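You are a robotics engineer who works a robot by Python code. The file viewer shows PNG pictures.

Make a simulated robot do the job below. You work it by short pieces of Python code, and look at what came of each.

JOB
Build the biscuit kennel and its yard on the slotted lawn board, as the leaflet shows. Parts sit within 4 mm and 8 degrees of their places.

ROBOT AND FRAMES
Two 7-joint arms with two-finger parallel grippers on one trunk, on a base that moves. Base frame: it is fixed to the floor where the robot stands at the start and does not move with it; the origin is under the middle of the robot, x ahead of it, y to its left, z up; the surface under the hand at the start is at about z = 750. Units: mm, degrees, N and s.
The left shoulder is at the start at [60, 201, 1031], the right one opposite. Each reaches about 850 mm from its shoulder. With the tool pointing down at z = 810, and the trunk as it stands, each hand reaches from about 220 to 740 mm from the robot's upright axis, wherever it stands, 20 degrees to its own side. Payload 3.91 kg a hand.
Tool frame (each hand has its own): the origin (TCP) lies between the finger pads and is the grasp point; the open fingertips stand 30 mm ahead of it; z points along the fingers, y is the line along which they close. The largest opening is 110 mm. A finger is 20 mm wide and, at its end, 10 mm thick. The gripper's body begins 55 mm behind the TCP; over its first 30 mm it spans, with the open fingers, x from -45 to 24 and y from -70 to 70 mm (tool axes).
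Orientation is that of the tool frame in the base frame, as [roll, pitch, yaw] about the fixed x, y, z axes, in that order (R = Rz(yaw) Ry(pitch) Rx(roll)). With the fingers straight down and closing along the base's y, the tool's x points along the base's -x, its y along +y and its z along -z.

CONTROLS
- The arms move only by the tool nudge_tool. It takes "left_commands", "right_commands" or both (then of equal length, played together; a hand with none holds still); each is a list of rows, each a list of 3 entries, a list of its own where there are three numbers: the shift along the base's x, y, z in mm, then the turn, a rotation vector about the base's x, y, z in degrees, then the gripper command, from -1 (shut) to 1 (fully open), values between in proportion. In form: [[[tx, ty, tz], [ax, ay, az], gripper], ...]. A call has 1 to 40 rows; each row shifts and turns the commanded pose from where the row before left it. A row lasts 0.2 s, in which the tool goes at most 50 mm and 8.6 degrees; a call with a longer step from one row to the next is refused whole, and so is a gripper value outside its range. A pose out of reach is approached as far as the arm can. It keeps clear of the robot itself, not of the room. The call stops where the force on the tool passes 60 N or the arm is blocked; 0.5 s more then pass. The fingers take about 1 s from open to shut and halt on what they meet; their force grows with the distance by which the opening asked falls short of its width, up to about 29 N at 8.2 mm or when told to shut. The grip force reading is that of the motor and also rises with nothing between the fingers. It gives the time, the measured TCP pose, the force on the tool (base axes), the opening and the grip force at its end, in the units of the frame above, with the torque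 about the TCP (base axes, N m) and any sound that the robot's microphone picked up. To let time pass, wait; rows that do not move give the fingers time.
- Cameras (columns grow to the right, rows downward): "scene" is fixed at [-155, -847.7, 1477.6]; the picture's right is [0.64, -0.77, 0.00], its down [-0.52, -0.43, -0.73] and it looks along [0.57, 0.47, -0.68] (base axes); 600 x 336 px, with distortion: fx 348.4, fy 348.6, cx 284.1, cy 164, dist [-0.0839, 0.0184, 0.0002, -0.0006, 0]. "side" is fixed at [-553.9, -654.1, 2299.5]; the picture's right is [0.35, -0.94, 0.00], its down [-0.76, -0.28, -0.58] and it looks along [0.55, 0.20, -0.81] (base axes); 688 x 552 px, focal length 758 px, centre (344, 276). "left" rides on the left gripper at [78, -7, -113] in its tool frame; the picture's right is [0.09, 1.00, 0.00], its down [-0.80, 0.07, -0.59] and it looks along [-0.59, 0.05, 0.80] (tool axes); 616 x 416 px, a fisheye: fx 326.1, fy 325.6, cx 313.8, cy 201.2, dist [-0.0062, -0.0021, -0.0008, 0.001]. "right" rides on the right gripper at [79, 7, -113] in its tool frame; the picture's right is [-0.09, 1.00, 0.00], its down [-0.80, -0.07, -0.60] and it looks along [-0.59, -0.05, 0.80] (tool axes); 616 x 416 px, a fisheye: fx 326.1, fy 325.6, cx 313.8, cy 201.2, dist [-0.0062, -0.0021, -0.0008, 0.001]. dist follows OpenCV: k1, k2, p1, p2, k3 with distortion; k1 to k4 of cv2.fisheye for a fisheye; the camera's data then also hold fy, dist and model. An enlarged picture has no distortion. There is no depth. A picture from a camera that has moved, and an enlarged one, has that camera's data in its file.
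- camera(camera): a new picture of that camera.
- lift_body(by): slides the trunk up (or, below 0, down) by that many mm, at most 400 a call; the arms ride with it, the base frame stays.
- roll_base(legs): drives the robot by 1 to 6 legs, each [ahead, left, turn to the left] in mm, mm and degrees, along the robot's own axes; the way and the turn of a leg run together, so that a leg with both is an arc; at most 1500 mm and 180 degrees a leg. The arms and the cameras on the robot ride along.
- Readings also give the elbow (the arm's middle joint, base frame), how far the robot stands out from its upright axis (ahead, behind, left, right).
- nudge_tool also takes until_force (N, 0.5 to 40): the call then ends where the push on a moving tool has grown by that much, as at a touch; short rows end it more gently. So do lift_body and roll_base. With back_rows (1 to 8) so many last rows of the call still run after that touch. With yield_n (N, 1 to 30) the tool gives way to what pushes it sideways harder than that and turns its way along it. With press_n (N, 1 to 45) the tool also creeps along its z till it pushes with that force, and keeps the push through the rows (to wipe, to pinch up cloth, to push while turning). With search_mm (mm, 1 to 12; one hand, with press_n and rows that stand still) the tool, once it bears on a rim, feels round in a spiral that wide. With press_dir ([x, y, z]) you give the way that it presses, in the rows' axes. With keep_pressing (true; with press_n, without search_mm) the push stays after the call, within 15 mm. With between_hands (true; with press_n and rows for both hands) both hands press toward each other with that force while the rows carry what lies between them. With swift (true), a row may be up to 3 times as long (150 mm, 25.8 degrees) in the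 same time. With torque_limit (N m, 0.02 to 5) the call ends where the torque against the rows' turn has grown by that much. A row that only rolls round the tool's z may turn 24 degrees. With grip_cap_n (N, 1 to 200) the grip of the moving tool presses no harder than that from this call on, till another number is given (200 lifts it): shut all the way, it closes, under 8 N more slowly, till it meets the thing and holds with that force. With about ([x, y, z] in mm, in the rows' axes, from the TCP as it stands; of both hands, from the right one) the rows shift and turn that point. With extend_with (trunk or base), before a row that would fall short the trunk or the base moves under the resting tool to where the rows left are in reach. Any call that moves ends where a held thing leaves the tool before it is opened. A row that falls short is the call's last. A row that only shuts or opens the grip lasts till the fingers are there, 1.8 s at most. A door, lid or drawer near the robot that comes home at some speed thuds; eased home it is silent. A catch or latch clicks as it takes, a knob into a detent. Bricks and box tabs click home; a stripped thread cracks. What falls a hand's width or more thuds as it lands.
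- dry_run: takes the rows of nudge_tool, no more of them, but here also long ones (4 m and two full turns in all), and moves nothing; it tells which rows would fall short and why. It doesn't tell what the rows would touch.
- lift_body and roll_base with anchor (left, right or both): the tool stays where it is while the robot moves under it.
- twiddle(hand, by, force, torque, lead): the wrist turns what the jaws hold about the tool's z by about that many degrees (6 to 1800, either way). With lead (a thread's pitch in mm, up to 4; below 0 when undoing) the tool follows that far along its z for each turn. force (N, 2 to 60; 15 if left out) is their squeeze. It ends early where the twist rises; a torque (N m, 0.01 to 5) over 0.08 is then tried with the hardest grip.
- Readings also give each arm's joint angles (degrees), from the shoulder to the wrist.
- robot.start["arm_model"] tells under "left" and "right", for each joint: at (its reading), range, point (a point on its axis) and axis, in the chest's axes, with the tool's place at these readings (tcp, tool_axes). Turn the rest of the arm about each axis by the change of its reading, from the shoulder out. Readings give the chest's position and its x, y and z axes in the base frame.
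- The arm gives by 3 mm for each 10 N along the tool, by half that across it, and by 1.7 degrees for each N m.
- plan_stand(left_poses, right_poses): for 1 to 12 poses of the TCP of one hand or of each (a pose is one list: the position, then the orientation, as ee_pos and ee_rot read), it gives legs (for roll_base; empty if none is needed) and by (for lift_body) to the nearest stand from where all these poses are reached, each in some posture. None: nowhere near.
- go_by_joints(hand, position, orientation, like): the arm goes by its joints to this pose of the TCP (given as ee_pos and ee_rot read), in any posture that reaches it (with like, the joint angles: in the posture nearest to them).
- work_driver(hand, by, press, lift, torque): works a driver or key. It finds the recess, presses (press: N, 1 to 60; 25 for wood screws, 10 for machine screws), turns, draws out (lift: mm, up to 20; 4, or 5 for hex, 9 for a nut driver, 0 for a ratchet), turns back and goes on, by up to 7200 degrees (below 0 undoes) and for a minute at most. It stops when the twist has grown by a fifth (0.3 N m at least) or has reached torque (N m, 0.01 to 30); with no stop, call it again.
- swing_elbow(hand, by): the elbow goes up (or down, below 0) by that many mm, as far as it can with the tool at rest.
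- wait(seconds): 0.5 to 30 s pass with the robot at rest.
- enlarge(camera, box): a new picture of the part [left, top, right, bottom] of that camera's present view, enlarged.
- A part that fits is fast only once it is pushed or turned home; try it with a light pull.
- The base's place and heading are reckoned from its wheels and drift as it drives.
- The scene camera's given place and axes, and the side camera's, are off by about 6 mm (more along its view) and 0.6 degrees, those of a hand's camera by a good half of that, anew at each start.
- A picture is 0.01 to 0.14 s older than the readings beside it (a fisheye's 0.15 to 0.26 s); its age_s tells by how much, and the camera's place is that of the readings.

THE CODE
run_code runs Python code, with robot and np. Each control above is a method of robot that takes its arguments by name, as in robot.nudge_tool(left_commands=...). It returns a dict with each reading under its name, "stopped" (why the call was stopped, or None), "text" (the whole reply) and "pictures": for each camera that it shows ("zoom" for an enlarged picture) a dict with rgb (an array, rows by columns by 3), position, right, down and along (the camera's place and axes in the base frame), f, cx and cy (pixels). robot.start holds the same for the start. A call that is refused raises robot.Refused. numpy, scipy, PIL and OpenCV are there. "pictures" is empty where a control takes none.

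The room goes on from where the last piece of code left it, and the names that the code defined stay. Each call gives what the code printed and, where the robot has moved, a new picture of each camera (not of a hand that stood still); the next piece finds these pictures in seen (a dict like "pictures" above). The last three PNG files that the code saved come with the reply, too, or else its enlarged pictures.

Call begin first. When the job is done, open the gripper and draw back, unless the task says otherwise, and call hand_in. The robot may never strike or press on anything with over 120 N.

Request:
begin()

```text
The code runs in /workdir/runs/start0.
t: 0.0
left_ee_pos: [446.2, -3.6, 1071.0]
left_ee_rot: [-180.0, 0.0, -180.0]
left_wrist_force: [0.0, 0.8, 0.4]
left_torque: [0.02, -0.03, -0.02]
left_opening: 110.0
left_grasp_force: 0.0
left_joint angles: [-38.9, 33.4, -5.0, 79.6, -14.0, 79.0, 38.6]
left_elbow: [206.2, 187.8, 1335.3]
right_ee_pos: [334.5, -390.4, 1082.8]
right_ee_rot: [179.9, 0.0, 179.9]
right_wrist_force: [0.4, -0.4, 0.1]
right_torque: [0.01, 0.02, 0.0]
right_opening: 109.9
right_grasp_force: 0.0
right_joint angles: [16.7, -3.9, -1.2, 99.6, -19.5, 78.6, -14.9]
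right_elbow: [39.3, -311.0, 1350.5]
trunk travel left (down, up): [-475.0, 115.0]
robot x, y, heading: [-3.0, 1.0, -0.0]
stands out: [498.0, 287.0, 298.0, 460.0]
chest position: [1.5, -1.2, 1031.2]
chest axes: [[1.0, 0.0, -0.0014], [0.0, 1.0, 0.0009], [0.0014, -0.0009, 1.0]]
at 0 s; pictures: scene, right, left, side
```

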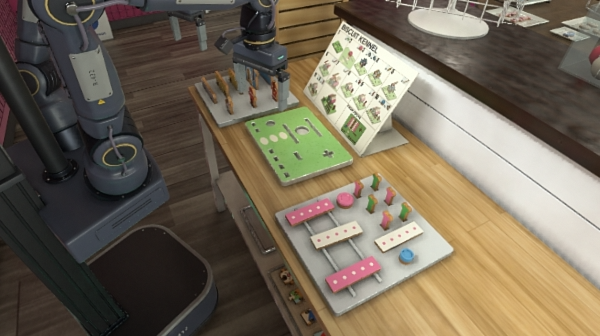

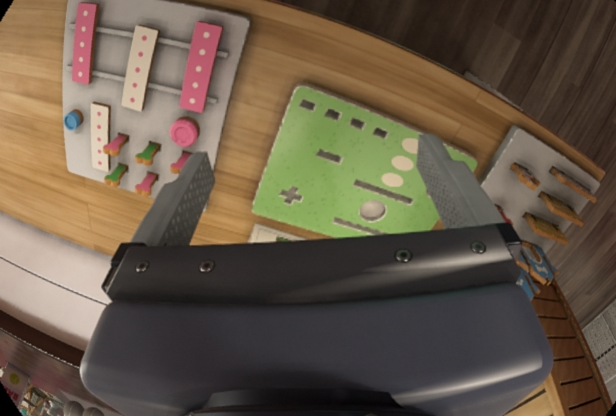

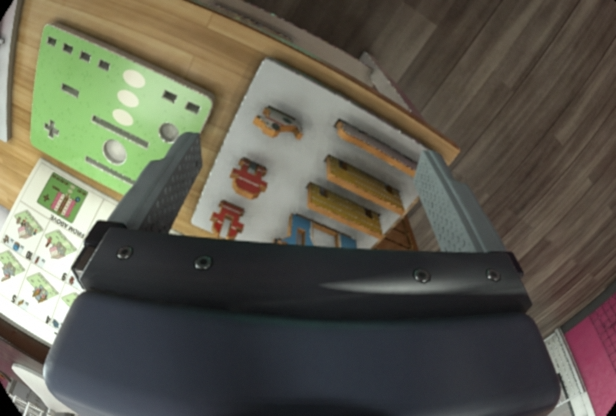

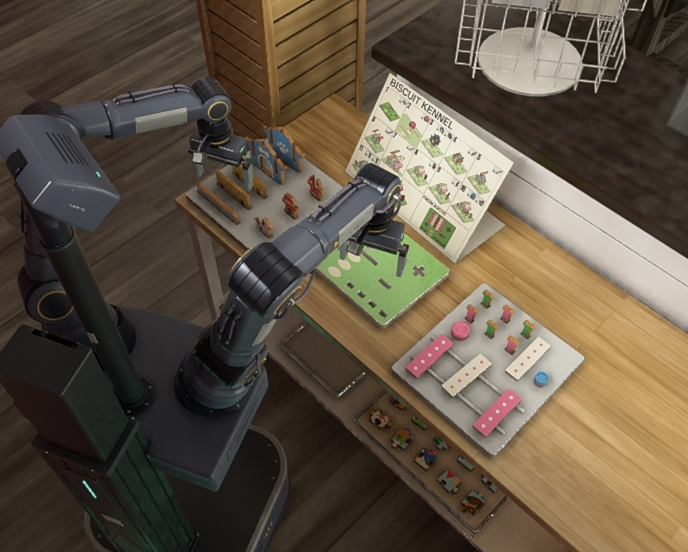

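```python
from PIL import Image
import cv2
def save(p,name):
    Image.fromarray(p['rgb']).save(name)
r=robot.enlarge(camera='scene',box=[295,15,425,160]); print(r['text']); save(r['pictures']['zoom'],'a.png')
r=robot.enlarge(camera='side',box=[340,65,520,265]); save(r['pictures']['zoom'],'b.png')
print({k:(v if k!='rgb' else v.shape) for k,v in r['pictures']['zoom'].items()})
print(robot.start.keys())
print(robot.start['arm_model'])
```

```text
2.22 times; it has an f, cx and cy of its own
{'position': array([-553.9, -654.1, 2299.5]), 'right': array([ 0.3505, -0.9366,  0.    ]), 'down': array([-0.7603, -0.2846, -0.5839]), 'along': array([ 0.5469,  0.2047, -0.8118]), 'f': 2092.9, 'cx': 106.6, 'cy': 582.4, 'age_s': 0.11, 'rgb': (552, 688, 3)}
dict_keys(['stopped', 'text', 't', 'left_ee_pos', 'left_ee_rot', 'left_wrist_force', 'left_torque', 'left_opening', 'left_grasp_force', 'left_joint angles', 'left_elbow', 'right_ee_pos', 'right_ee_rot', 'right_wrist_force', 'right_torque', 'right_opening', 'right_grasp_force', 'right_joint angles', 'right_elbow', 'trunk travel left (down, up)', 'robot x, y, heading', 'stands out', 'chest position', 'chest axes', 'pictures', 'arm_model'])
{'left': {'at': [-38.93, 33.39, -4.96, 79.57, -13.96, 79.05, 38.61], 'range': [[-129.0, 129.0], [-84.0, 118.0], [-147.0, 147.0], [2.0, 152.0], [-164.0, 164.0], [-115.0, 115.0], [-172.0, 172.0]], 'point': [[58.8, 147.0, -151.0], [58.6, 202.3, 0.1], [101.9, 198.5, 91.7], [202.9, 189.6, 305.5], [279.5, 128.4, 286.8], [442.4, -1.6, 246.9], [442.5, -1.7, 176.9]], 'axis': [[-0.0013, 0.3437, 0.9391], [0.6287, 0.7306, -0.2665], [-0.4269, 0.0377, -0.9035], [0.5701, 0.7868, -0.2365], [-0.7677, 0.6127, 0.1879], [0.6239, 0.7815, 0.0005], [-0.002, 0.0009, 1.0]], 'slides': [False, False, False, False, False, False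, False], 'tcp': [442.8, -1.8, 41.9], 'tool_axes': [[-1.0, -0.0001, -0.002], [-0.0001, 1.0, -0.0009], [0.002, -0.0009, -1.0]]}, 'right': {'at': [16.66, -3.94, -1.17, 99.62, -19.51, 78.6, -14.91], 'range': [[-129.0, 129.0], [-84.0, 118.0], [-147.0, 147.0], [2.0, 152.0], [-164.0, 164.0], [-115.0, 115.0], [-172.0, 172.0]], 'point': [[58.8, -145.5, -150.8], [58.6, -200.5, 0.5], [51.8, -233.2, 96.2], [35.9, -309.6, 319.6], [130.5, -334.8, 300.0], [331.5, -388.3, 258.5], [331.7, -388.4, 188.5]], 'axis': [[0.0013, 0.3421, -0.9397], [0.2863, 0.9002, 0.3281], [-0.0672, -0.3228, 0.9441], [0.3058, 0.894, 0.3274], [0.9476, -0.2524, -0.1958], [0.2573, 0.9663, -0.0002], [0.0018, -0.0006, -1.0]], 'slides': [False, False, False, False, False, False, False], 'tcp': [331.9, -388.5, 53.5], 'tool_axes': [[-1.0, 0.0001, -0.0018], [0.0001, 1.0, -0.0007], [0.0018, -0.0006, -1.0]]}}
at 0 s; pictures: a.png, b.png
```

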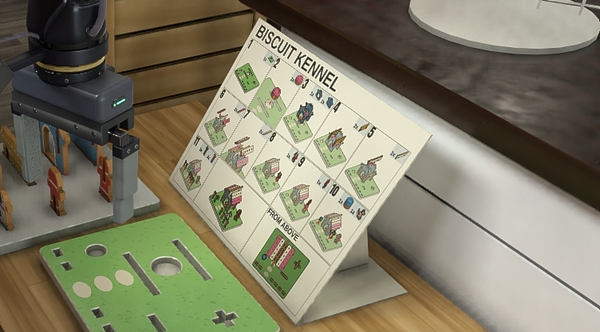

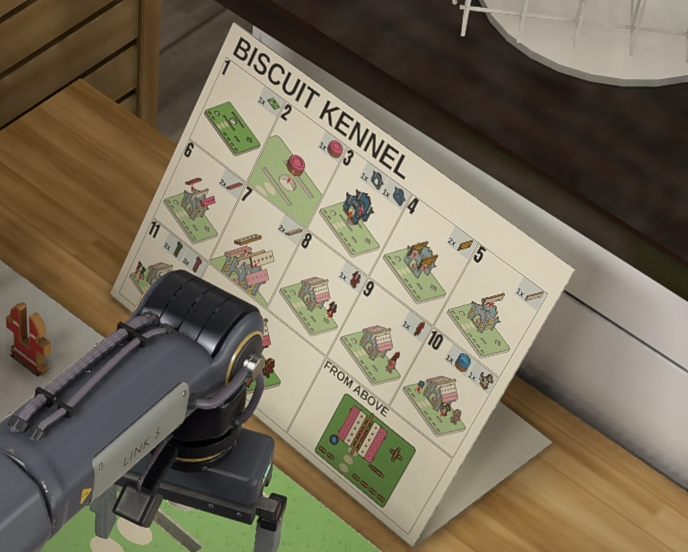

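```python
from scipy.spatial.transform import Rotation as Rot
np.set_printoptions(precision=1,suppress=True,linewidth=150)
def ray(p,u,v):
    f=p['f']; fy=p.get('fy',f)
    K=np.array([[f,0,p['cx']],[0,fy,p['cy']],[0,0,1.]])
    pt=np.array([[[u,v]]],float)
    if 'dist' in p and p['dist'] is not None:
        d=np.array(p['dist'],float)
        if len(d)==4: x,y=cv2.fisheye.undistortPoints(pt,K,d)[0,0]
        else: x,y=cv2.undistortPoints(pt,K,d)[0,0]
    else: x,y=(u-p['cx'])/f,(v-p['cy'])/fy
    d=x*np.array(p['right'])+y*np.array(p['down'])+np.array(p['along'])
    return np.array(p['position'],float),d/np.linalg.norm(d)
def onz(p,u,v,z):
    o,d=ray(p,u,v); return o+d*(z-o[2])/d[2]
def proj(p,P):
    P=np.atleast_2d(np.array(P,float))-np.array(p['position'])
    C=np.stack([P@np.array(p['right']),P@np.array(p['down']),P@np.array(p['along'])],1)
    f=p['f']; fy=p.get('fy',f)
    K=np.array([[f,0,p['cx']],[0,fy,p['cy']],[0,0,1.]])
    if 'dist' in p and p['dist'] is not None:
        d=np.array(p['dist'],float)
        if len(d)==4: return cv2.fisheye.projectPoints(C[None],np.zeros(3),np.zeros(3),K,d)[0][0]
        return cv2.projectPoints(C,np.zeros(3),np.zeros(3),K,d)[0][:,0]
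    return np.stack([C[:,0]/C[:,2]*f+p['cx'],C[:,1]/C[:,2]*fy+p['cy']],1)
def tri(*obs):
    A=np.zeros((3,3));b=np.zeros(3);R=[]
    for p,u,v in obs:
        o,d=ray(p,u,v);M=np.eye(3)-np.outer(d,d);A+=M;b+=M@o;R.append((o,M))
    X=np.linalg.solve(A,b)
    return X,np.array([np.linalg.norm(M@(X-o)) for o,M in R])
S0=robot.start['pictures']
for k in S0: print(k,{a:b for a,b in S0[k].items() if a!='rgb'})
sc,sd=S0['scene'],S0['side']
print('leaf TL',tri((sc,342,21),(sd,389,73)))
print('leaf TR',tri((sc,419,73),(sd,515,162)))
print('leaf BR',tri((sc,359,156),(sd,457,262)))
print('leaf BL',tri((sc,303,93),(sd,346,172)))
print('lawn',tri((sc,283,183),(sd,385,325)),tri((sc,353,158),(sd,449,268)))
print('tray',tri((sc,337,313),(sd,495,453)),tri((sc,453,249),(sd,584,357)),tri((sc,275,214),(sd,392,367)),tri((sc,376,174),(sd,485,283)))
print(onz(sd,177,200,750),onz(sd,540,535,750))
```

```text
scene {'position': array([-155. , -847.7, 1477.6]), 'right': array([ 0.6, -0.8,  0. ]), 'down': array([-0.5, -0.4, -0.7]), 'along': array([ 0.6,  0.5, -0.7]), 'f': 348.4, 'cx': 284.1, 'cy': 164.0, 'fy': 348.6, 'dist': array([-0.1,  0. ,  0. , -0. ,  0. ]), 'model': 'radial', 'age_s': 0.118}
right {'position': array([ 255.4, -384.5, 1194.4]), 'right': array([0.1, 1. , 0. ]), 'down': array([ 0.8, -0.1,  0.6]), 'along': array([ 0.6, -0.1, -0.8]), 'f': 326.1, 'cx': 313.8, 'cy': 201.2, 'fy': 325.6, 'dist': array([-0., -0., -0.,  0.]), 'model': 'fisheye', 'age_s': 0.217}
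left {'position': array([ 367.9,  -11.6, 1183.6]), 'right': array([-0.1,  1. ,  0. ]), 'down': array([0.8, 0.1, 0.6]), 'along': array([ 0.6,  0.1, -0.8]), 'f': 326.1, 'cx': 313.8, 'cy': 201.2, 'fy': 325.6, 'dist': array([-0., -0., -0.,  0.]), 'model': 'fisheye', 'age_s': 0.22}
side {'position': array([-553.9, -654.1, 2299.5]), 'right': array([ 0.4, -0.9,  0. ]), 'down': array([-0.8, -0.3, -0.6]), 'along': array([ 0.5,  0.2, -0.8]), 'f': 758.3, 'cx': 344.0, 'cy': 276.0, 'age_s': 0.11}
leaf TL (array([ 945.6, -212.2, 1020.7]), array([4.6, 4.6]))
leaf TR (array([ 747.7, -587.3, 1023.3]), array([3.6, 3.6]))
leaf BR (array([ 609. , -518. ,  774.9]), array([4., 4.]))
leaf BL (array([ 819.3, -142.8,  753.3]), array([4.2, 4.2]))
lawn (array([ 371.4, -410. ,  773.8]), array([2.3, 2.3])) (array([ 590.2, -505.5,  770.6]), array([1.1, 1.1]))
tray (array([ 158.3, -732.3,  761.9]), array([0.2, 0.2])) (array([ 439. , -865.1,  795.3]), array([1., 1.])) (array([ 276.5, -460.4,  764.8]), array([1., 1.])) (array([ 565.7, -599.7,  781.3]), array([4.4, 4.4]))
[569.  249.9 750. ] [  25.  -860.3  750. ]
at 0 s; pictures: none, as the robot has not moved
```

```python
r=robot.roll_base(legs=[[0,0,-26]]); print(r['text'])
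```

```text
t: 1.8
left_ee_pos: [400.6, -196.6, 1072.1]
left_ee_rot: [179.8, 0.0, 154.4]
left_wrist_force: [0.7, 0.6, 0.6]
left_torque: [-0.02, 0.0, -0.02]
left_opening: 110.0
left_grasp_force: 0.0
left_joint angles: [-38.9, 33.4, -5.0, 79.6, -14.0, 79.1, 38.6]
left_elbow: [265.9, 81.9, 1333.7]
right_ee_pos: [131.9, -496.3, 1082.5]
right_ee_rot: [179.9, 0.0, 154.3]
right_wrist_force: [0.9, -0.4, -0.9]
right_torque: [-0.02, -0.01, 0.02]
right_opening: 109.9
right_grasp_force: 0.0
right_joint angles: [16.7, -3.9, -1.2, 99.6, -19.4, 78.7, -14.9]
right_elbow: [-100.2, -297.1, 1351.3]
trunk travel left (down, up): [-475.0, 115.0]
robot x, y, heading: [2.0, 0.8, -25.6]
stands out: [499.0, 287.0, 298.0, 460.0]
chest position: [1.1, -1.6, 1031.2]
chest axes: [[0.9011, -0.4337, -0.0014], [0.4337, 0.9011, 0.0007], [0.0009, -0.0013, 1.0]]
at 2 s; pictures: scene, right, left, side
```

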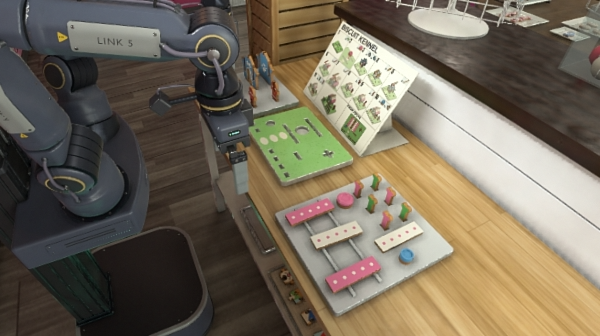

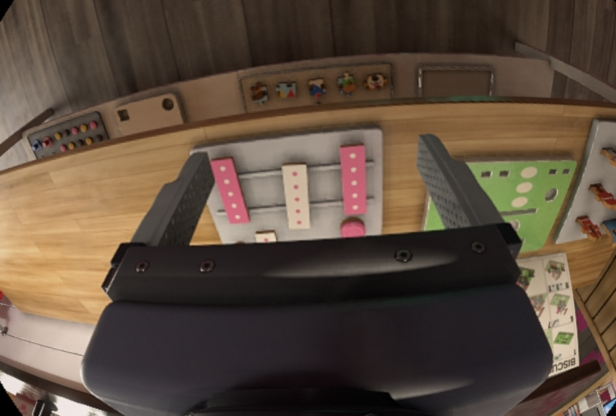

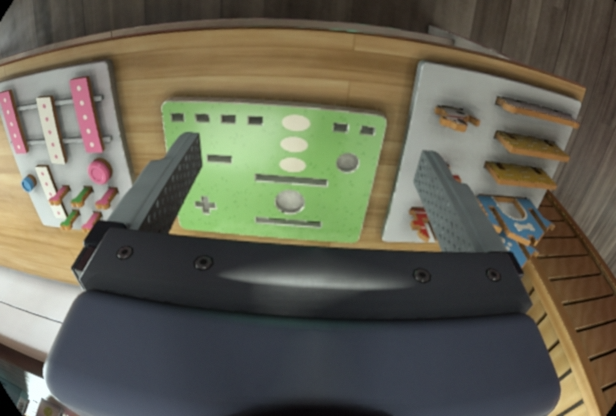

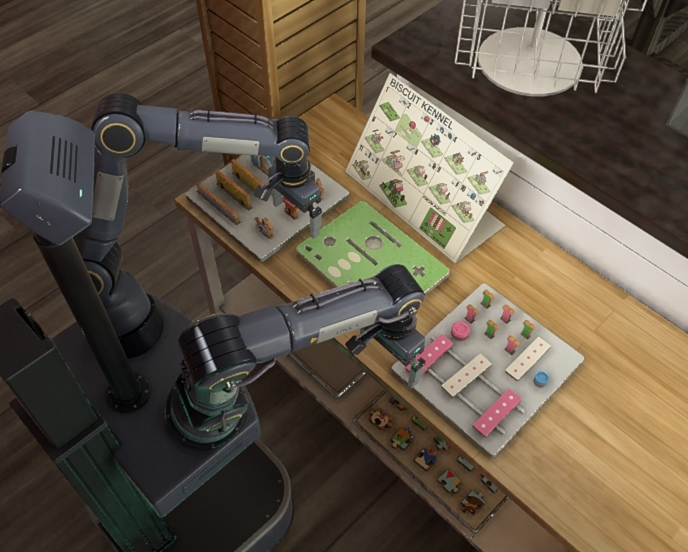

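```python
HD=-26.0
RW=Rot.from_euler('z',HD,degrees=True).as_matrix()   # W -> base
def W2B(p): return RW@np.array(p,float)
def B2W(p): return RW.T@np.array(p,float)
R0=np.diag([-1.,1,-1])
def ori(yaw=0,pitch=0,roll=0):
    # tool orientation in W: pitch>0 leans fingers forward, roll>0 leans fingers to the left; then yaw about z
    return Rot.from_euler('z',yaw,degrees=True).as_matrix()@Rot.from_euler('x',roll,degrees=True).as_matrix()@Rot.from_euler('y',-pitch,degrees=True).as_matrix()@R0
last=r
G={'left':1.0,'right':1.0}
def upd(r):
    global last
    if 'left_ee_pos' in r: last=r
    return r
def pose(h,r=None):
    r=r or last
    return B2W(r[h+'_ee_pos']), RW.T@Rot.from_euler('xyz',r[h+'_ee_rot'],degrees=True).as_matrix()
def st(h,r=None):
    r=r or last
    p,R=pose(h,r)
    e=Rot.from_matrix(R@R0.T).as_euler('yxz',degrees=True)
    print(h,'p',p,'yaw %.1f pitch %.1f roll %.1f'%(e[2],-e[0],e[1]),'F',B2W(r[h+'_wrist_force']),'T',np.round(B2W(r[h+'_torque'])*100),'open',r[h+'_opening'],'gf',r[h+'_grasp_force'],'stop',r['stopped'])
def rows_to(h,p=None,R=None,g=None,step=40,rstep=8,frm=None):
    p0,Rc=frm or pose(h)
    p=p0 if p is None else np.array(p,float); R=Rc if R is None else R
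    g=G[h] if g is None else g
    d=W2B(p-p0); rv=W2B(Rot.from_matrix(R@Rc.T).as_rotvec(degrees=True))
    n=int(max(1,np.ceil(np.linalg.norm(d)/step),np.ceil(np.linalg.norm(rv)/rstep)))
    return [[(d/n).tolist(),(rv/n).tolist(),float(g)] for i in range(n)]
def nudge(h,rows,**kw):
    r=None
    for i in range(0,len(rows),40):
        r=upd(robot.nudge_tool(**{h+'_commands':rows[i:i+40]},**kw))
        G[h]=rows[min(i+39,len(rows)-1)][2]
        if r['stopped']: print('STOPPED:',r['stopped']); break
    return r
def go(h,p=None,R=None,g=None,step=40,rstep=8,quiet=False,**kw):
    r=nudge(h,rows_to(h,p,R,g,step,rstep),**kw)
    extra=[l for l in r['text'].split('\n') if ':' not in l[:32] and l.strip()]
    if extra and not quiet: print(extra)
    if not quiet: st(h)
    return r
def dry(h,p=None,R=None):
    r=robot.dry_run(**{h+'_commands':rows_to(h,p,R)[:40]}); print(r['text']); return r
def Wp(p):
    q=dict(p)
    for k in('position','right','down','along'): q[k]=B2W(p[k])
    return q
def zoom(cam,box,name=None):
    r=robot.enlarge(camera=cam,box=[int(b) for b in box]); p=Wp(r['pictures']['zoom'])
    if name: save(p,name)
    return p
def cam(c): return Wp(robot.camera(camera=c)['pictures'][c])
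st('left');st('right')
dry('left',[640,15,1060],ori(0,40))
go('left',[640,15,1060],ori(0,40))
print(last['text'])
```

```text
left p [ 446.2   -1.1 1072.1] yaw 0.4 pitch 0.0 roll 0.2 F [0.4 0.8 0.6] T [-2. -1. -2.] open 110.0 gf 0.0 stop None
right p [ 336.1 -388.3 1082.5] yaw 0.3 pitch -0.0 roll 0.1 F [ 1.   0.  -0.9] T [-1. -2.  2.] open 109.9 gf 0.0 stop None
every row is in reach
["left joints allow a turn about the tool's z of: [230.0, -180.0]"]
left p [ 638.7   16.5 1059.4] yaw 0.1 pitch 39.8 roll 0.1 F [ 0.2 -0.8 -0.1] T [-4. -2.  1.] open 110.0 gf 0.0 stop None
t: 4.1
left_ee_pos: [581.3, -265.2, 1059.4]
left_ee_rot: [179.9, 39.8, 154.0]
left_wrist_force: [-0.2, -0.8, -0.1]
left_torque: [-0.04, 0.0, 0.01]
left_opening: 110.0
left_grasp_force: 0.0
left_joint angles: [-37.7, 43.2, -16.0, 74.1, -35.3, 39.5, 43.8]
left_elbow: [288.0, 33.1, 1309.3]
right_ee_pos: [132.1, -496.4, 1082.6]
right_ee_rot: [179.9, 0.0, 154.3]
right_wrist_force: [0.6, -0.3, 1.4]
right_torque: [0.03, 0.02, 0.01]
right_opening: 109.9
right_grasp_force: 0.0
right_joint angles: [16.7, -4.0, -1.2, 99.6, -19.5, 78.7, -14.9]
right_elbow: [-100.2, -297.1, 1351.3]
left joints allow a turn about the tool's z of: [230.0, -180.0]
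trunk travel left (down, up): [-475.0, 115.0]
robot x, y, heading: [2.0, 0.8, -25.5]
stands out: [667.0, 287.0, 297.0, 460.0]
chest position: [0.8, -2.5, 1030.5]
chest axes: [[0.9015, -0.4328, -0.0016], [0.4328, 0.9015, 0.0009], [0.0011, -0.0015, 1.0]]
at 4 s; pictures: scene, left, side
```

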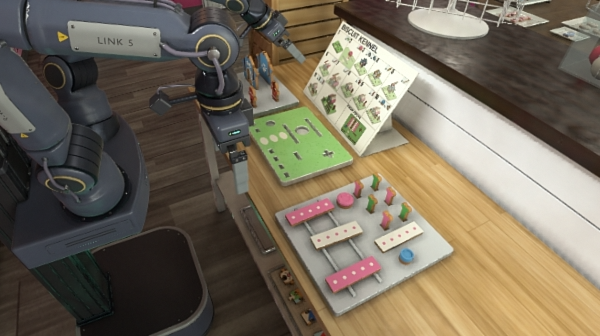

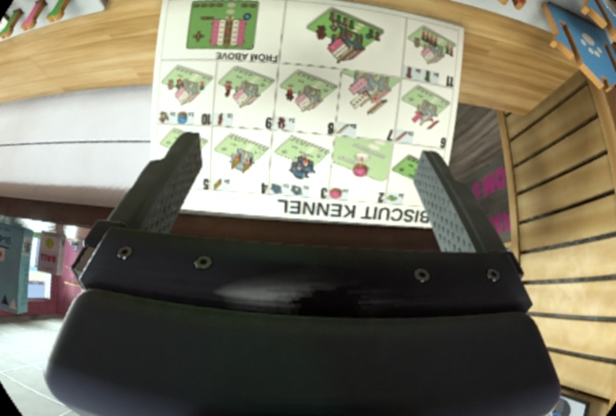

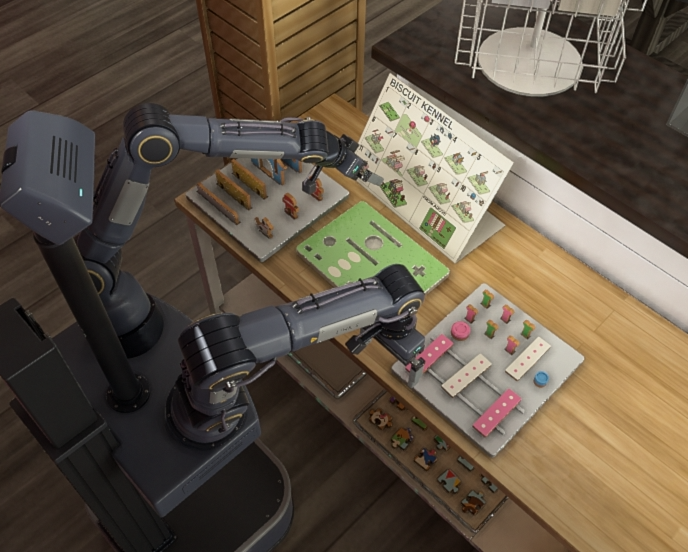

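```python
def zr(cam,box,name):
    p=zoom(cam,box); im=Image.fromarray(p['rgb'][::-1,::-1].copy()); im=im.resize((im.width*2,im.height*2),Image.LANCZOS); im.save(name); return p
zr('left',[305,128,425,208],'a.png')
zr('left',[205,128,335,208],'b.png')
zr('left',[335,62,460,142],'c.png')
```

```text
at 4 s; pictures: a.png, b.png, c.png
```

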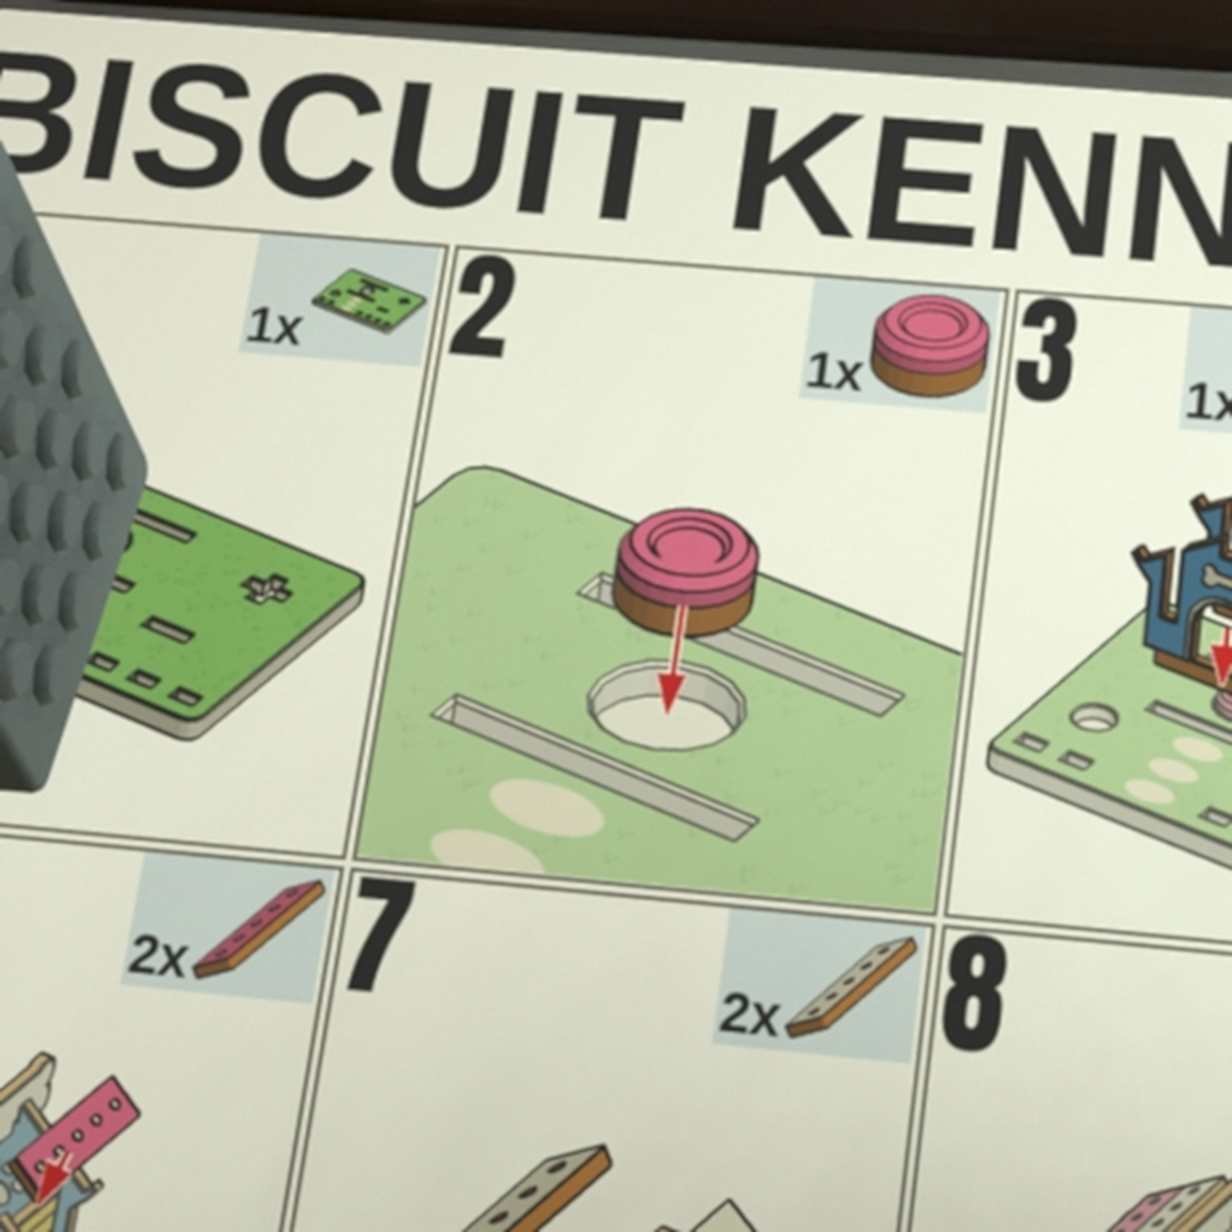

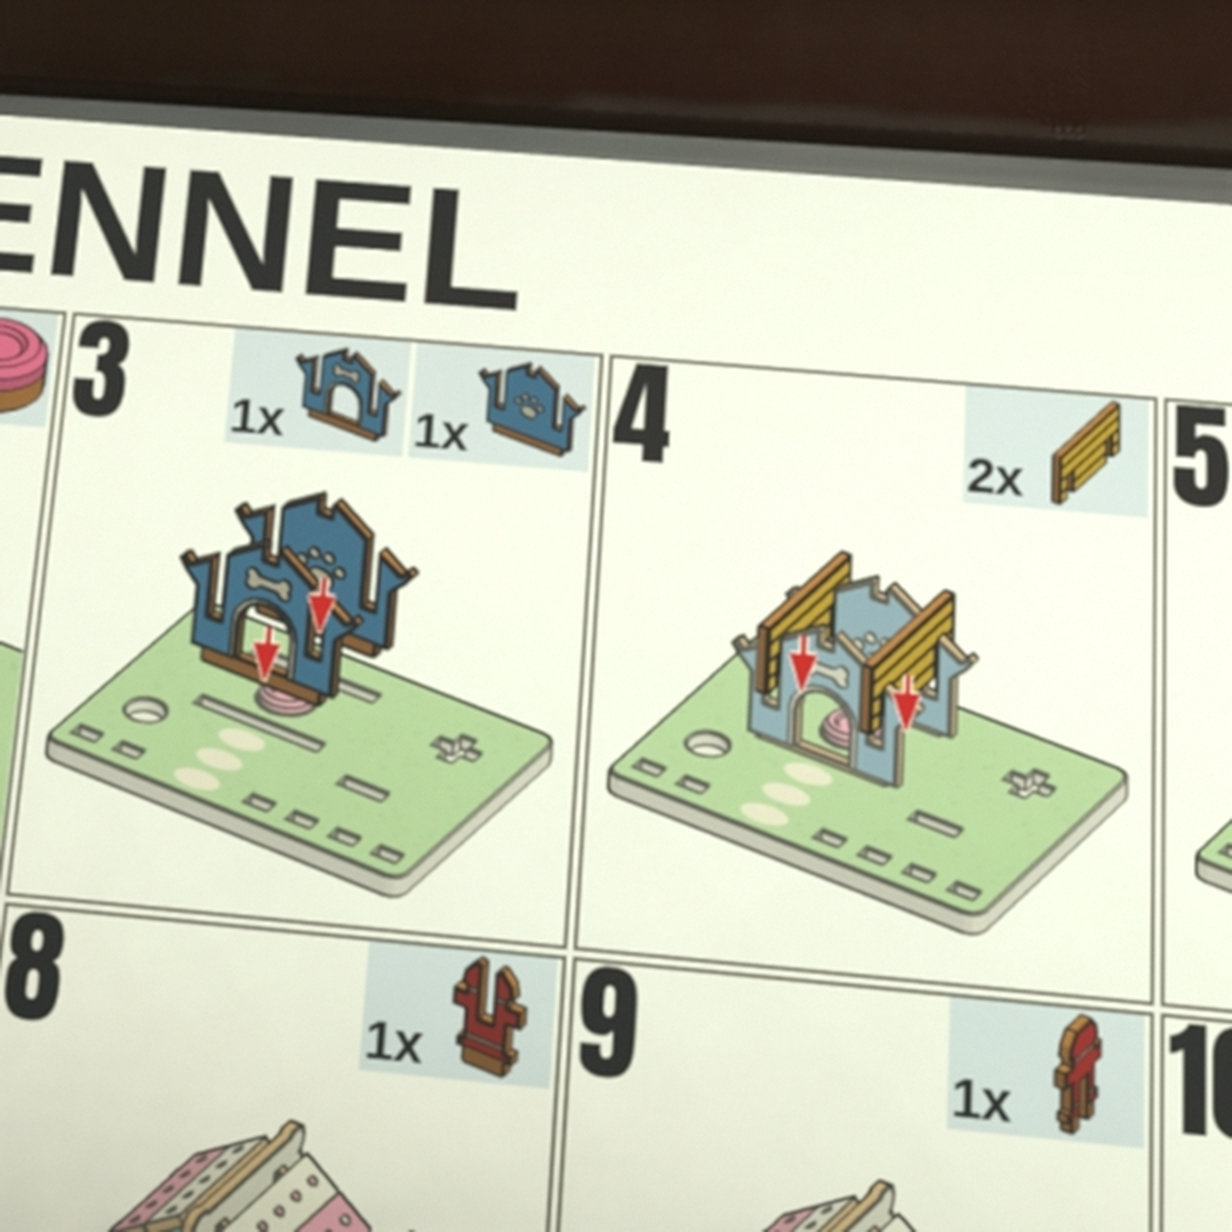

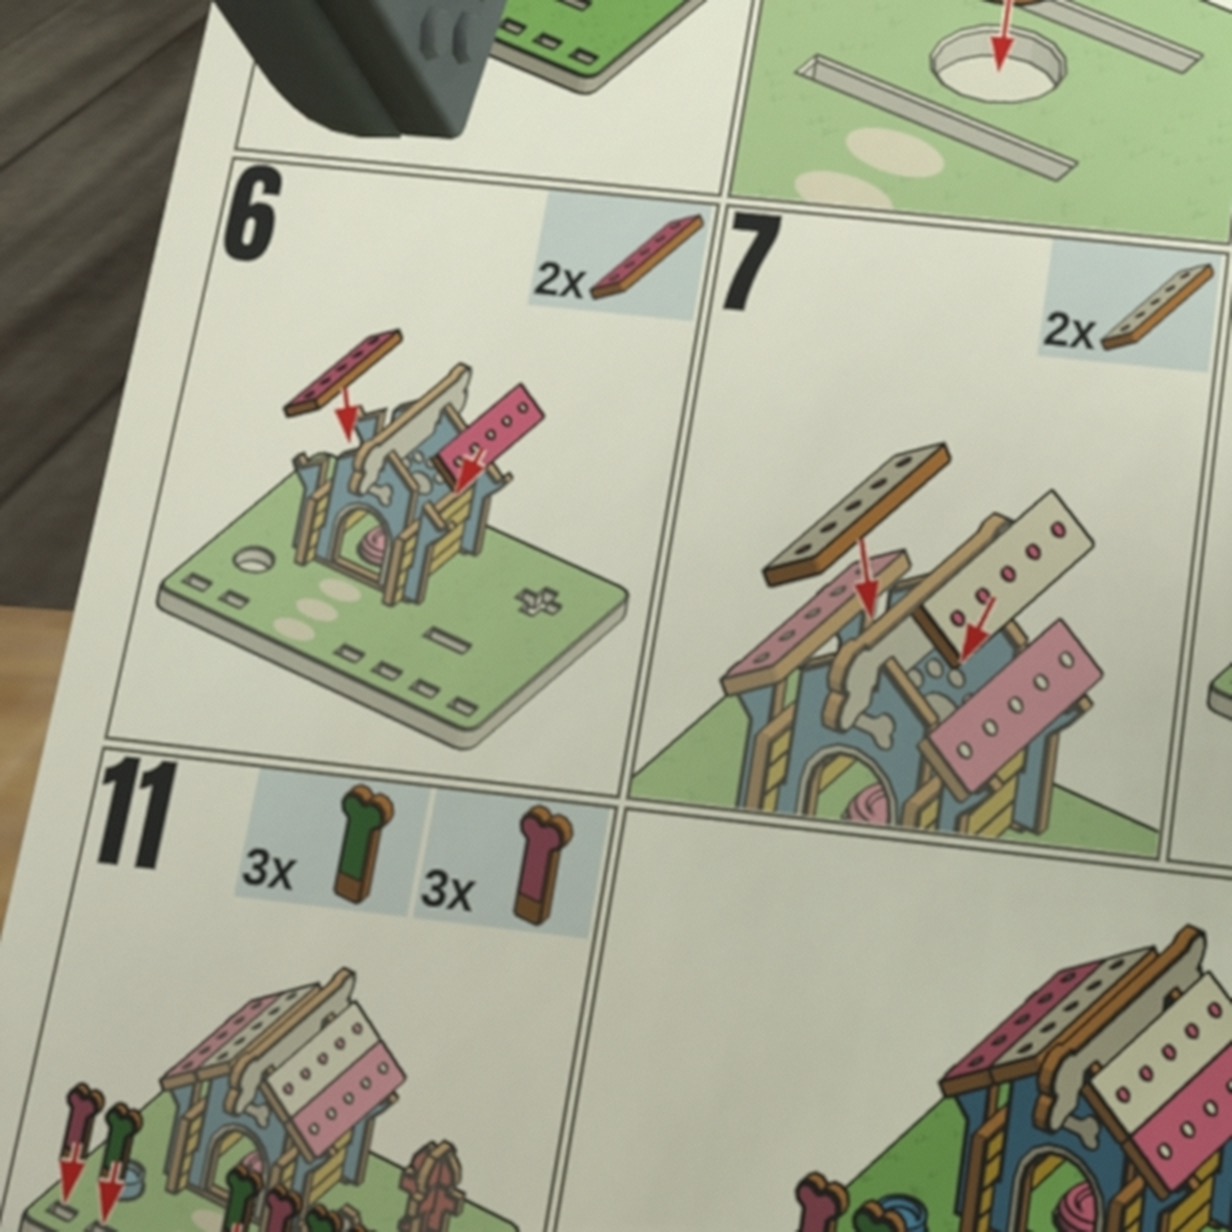

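```python
go('left',[650,-70,1040],ori(0,36))
L=cam('left')
def zr(cam,box,name,s=1.5):
    p=zoom(cam,box); im=Image.fromarray(p['rgb'][::-1,::-1].copy()); im=im.resize((int(im.width*s),int(im.height*s)),Image.LANCZOS); im.save(name); return p
def zat(c,P,half,name,s=1.0,flip=True):
    L=cam(c); u,v=proj(L,P)[0]
    box=[max(0,u-half),max(0,v-half),min(L['rgb'].shape[1],u+half),min(L['rgb'].shape[0],v+half)]
    p=zoom(c,box)
    if name:
        im=Image.fromarray(p['rgb'][::-1,::-1].copy() if flip else p['rgb']); im=im.resize((int(im.width*s),int(im.height*s)),Image.LANCZOS); im.save(name)
    return p
zat('left',[895,-150,940],50,'a.png',1.5)
zat('left',[852,-130,868],55,'b.png',1.5)
zat('left',[852,-20,868],65,'c.png',1.5)
```

```text
["left joints allow a turn about the tool's z of: [230.0, -160.0]"]
left p [ 650.1  -70.8 1039. ] yaw 0.2 pitch 36.1 roll -0.1 F [0.7 0.2 1.2] T [-3.  3.  2.] open 110.0 gf 0.0 stop None
at 5 s; pictures: scene, left, side, a.png, b.png, c.png
```

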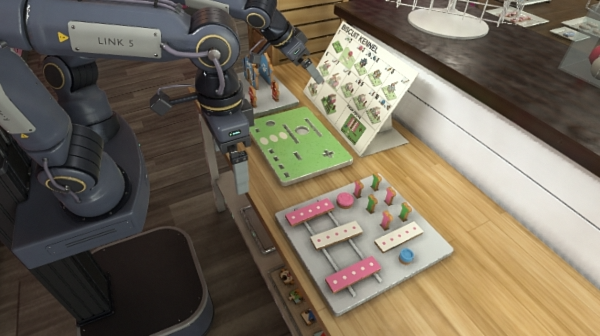

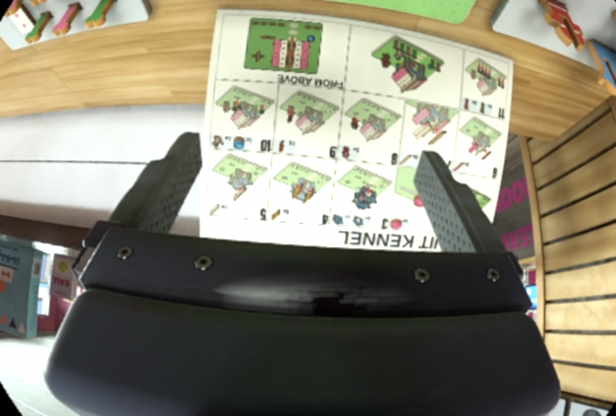

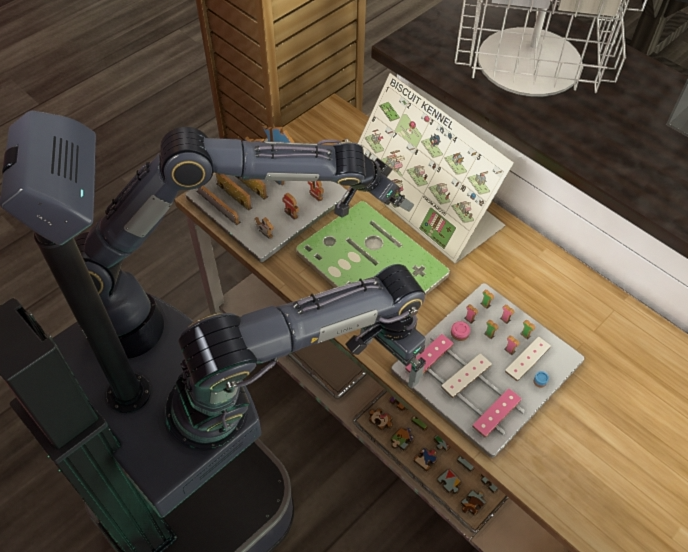

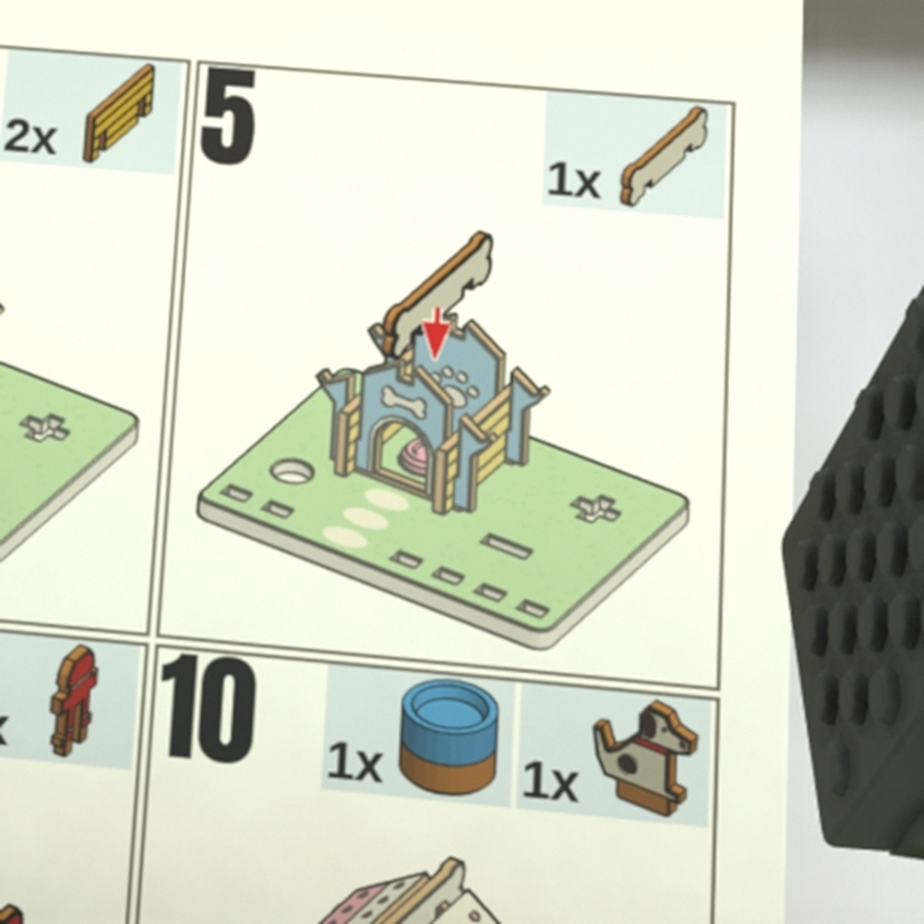

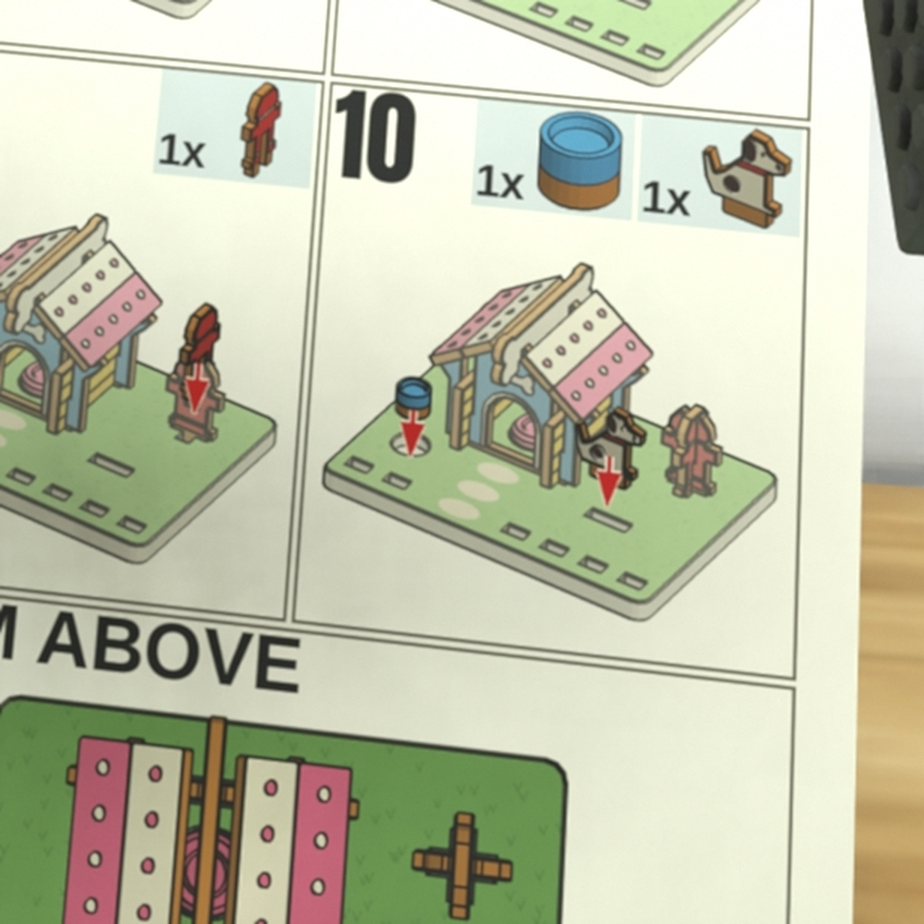

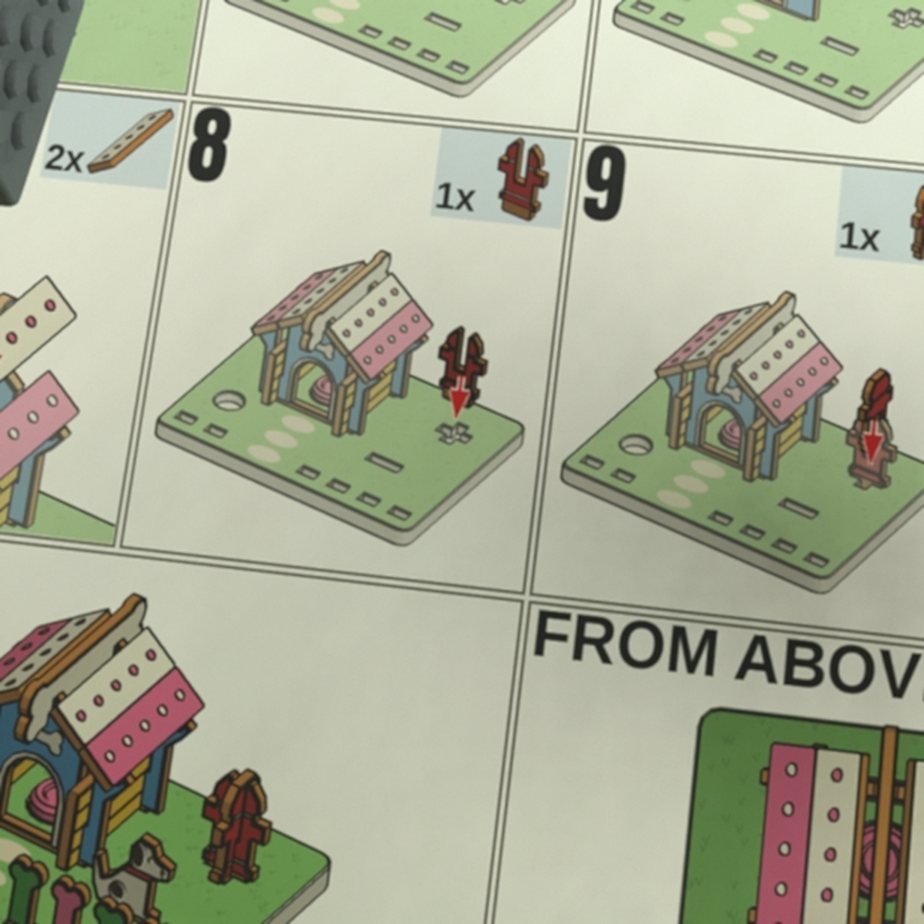

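```python
go('left',[640,20,1000],ori(0,28))
zat('left',[812,180,800],45,'a.png',1.5)
zat('left',[812,60,800],52,'b.png',1.5)
zat('left',[812,-105,800],52,'c.png',1.5)
```

```text
["left joints allow a turn about the tool's z of: [220.0, -180.0]"]
left p [ 639.5   23.  1003.5] yaw -0.4 pitch 28.3 roll 0.1 F [ 0.6 -0.5  0.6] T [ 2. -1.  2.] open 110.0 gf 0.0 stop None
at 6 s; pictures: scene, left, side, a.png, b.png, c.png
```

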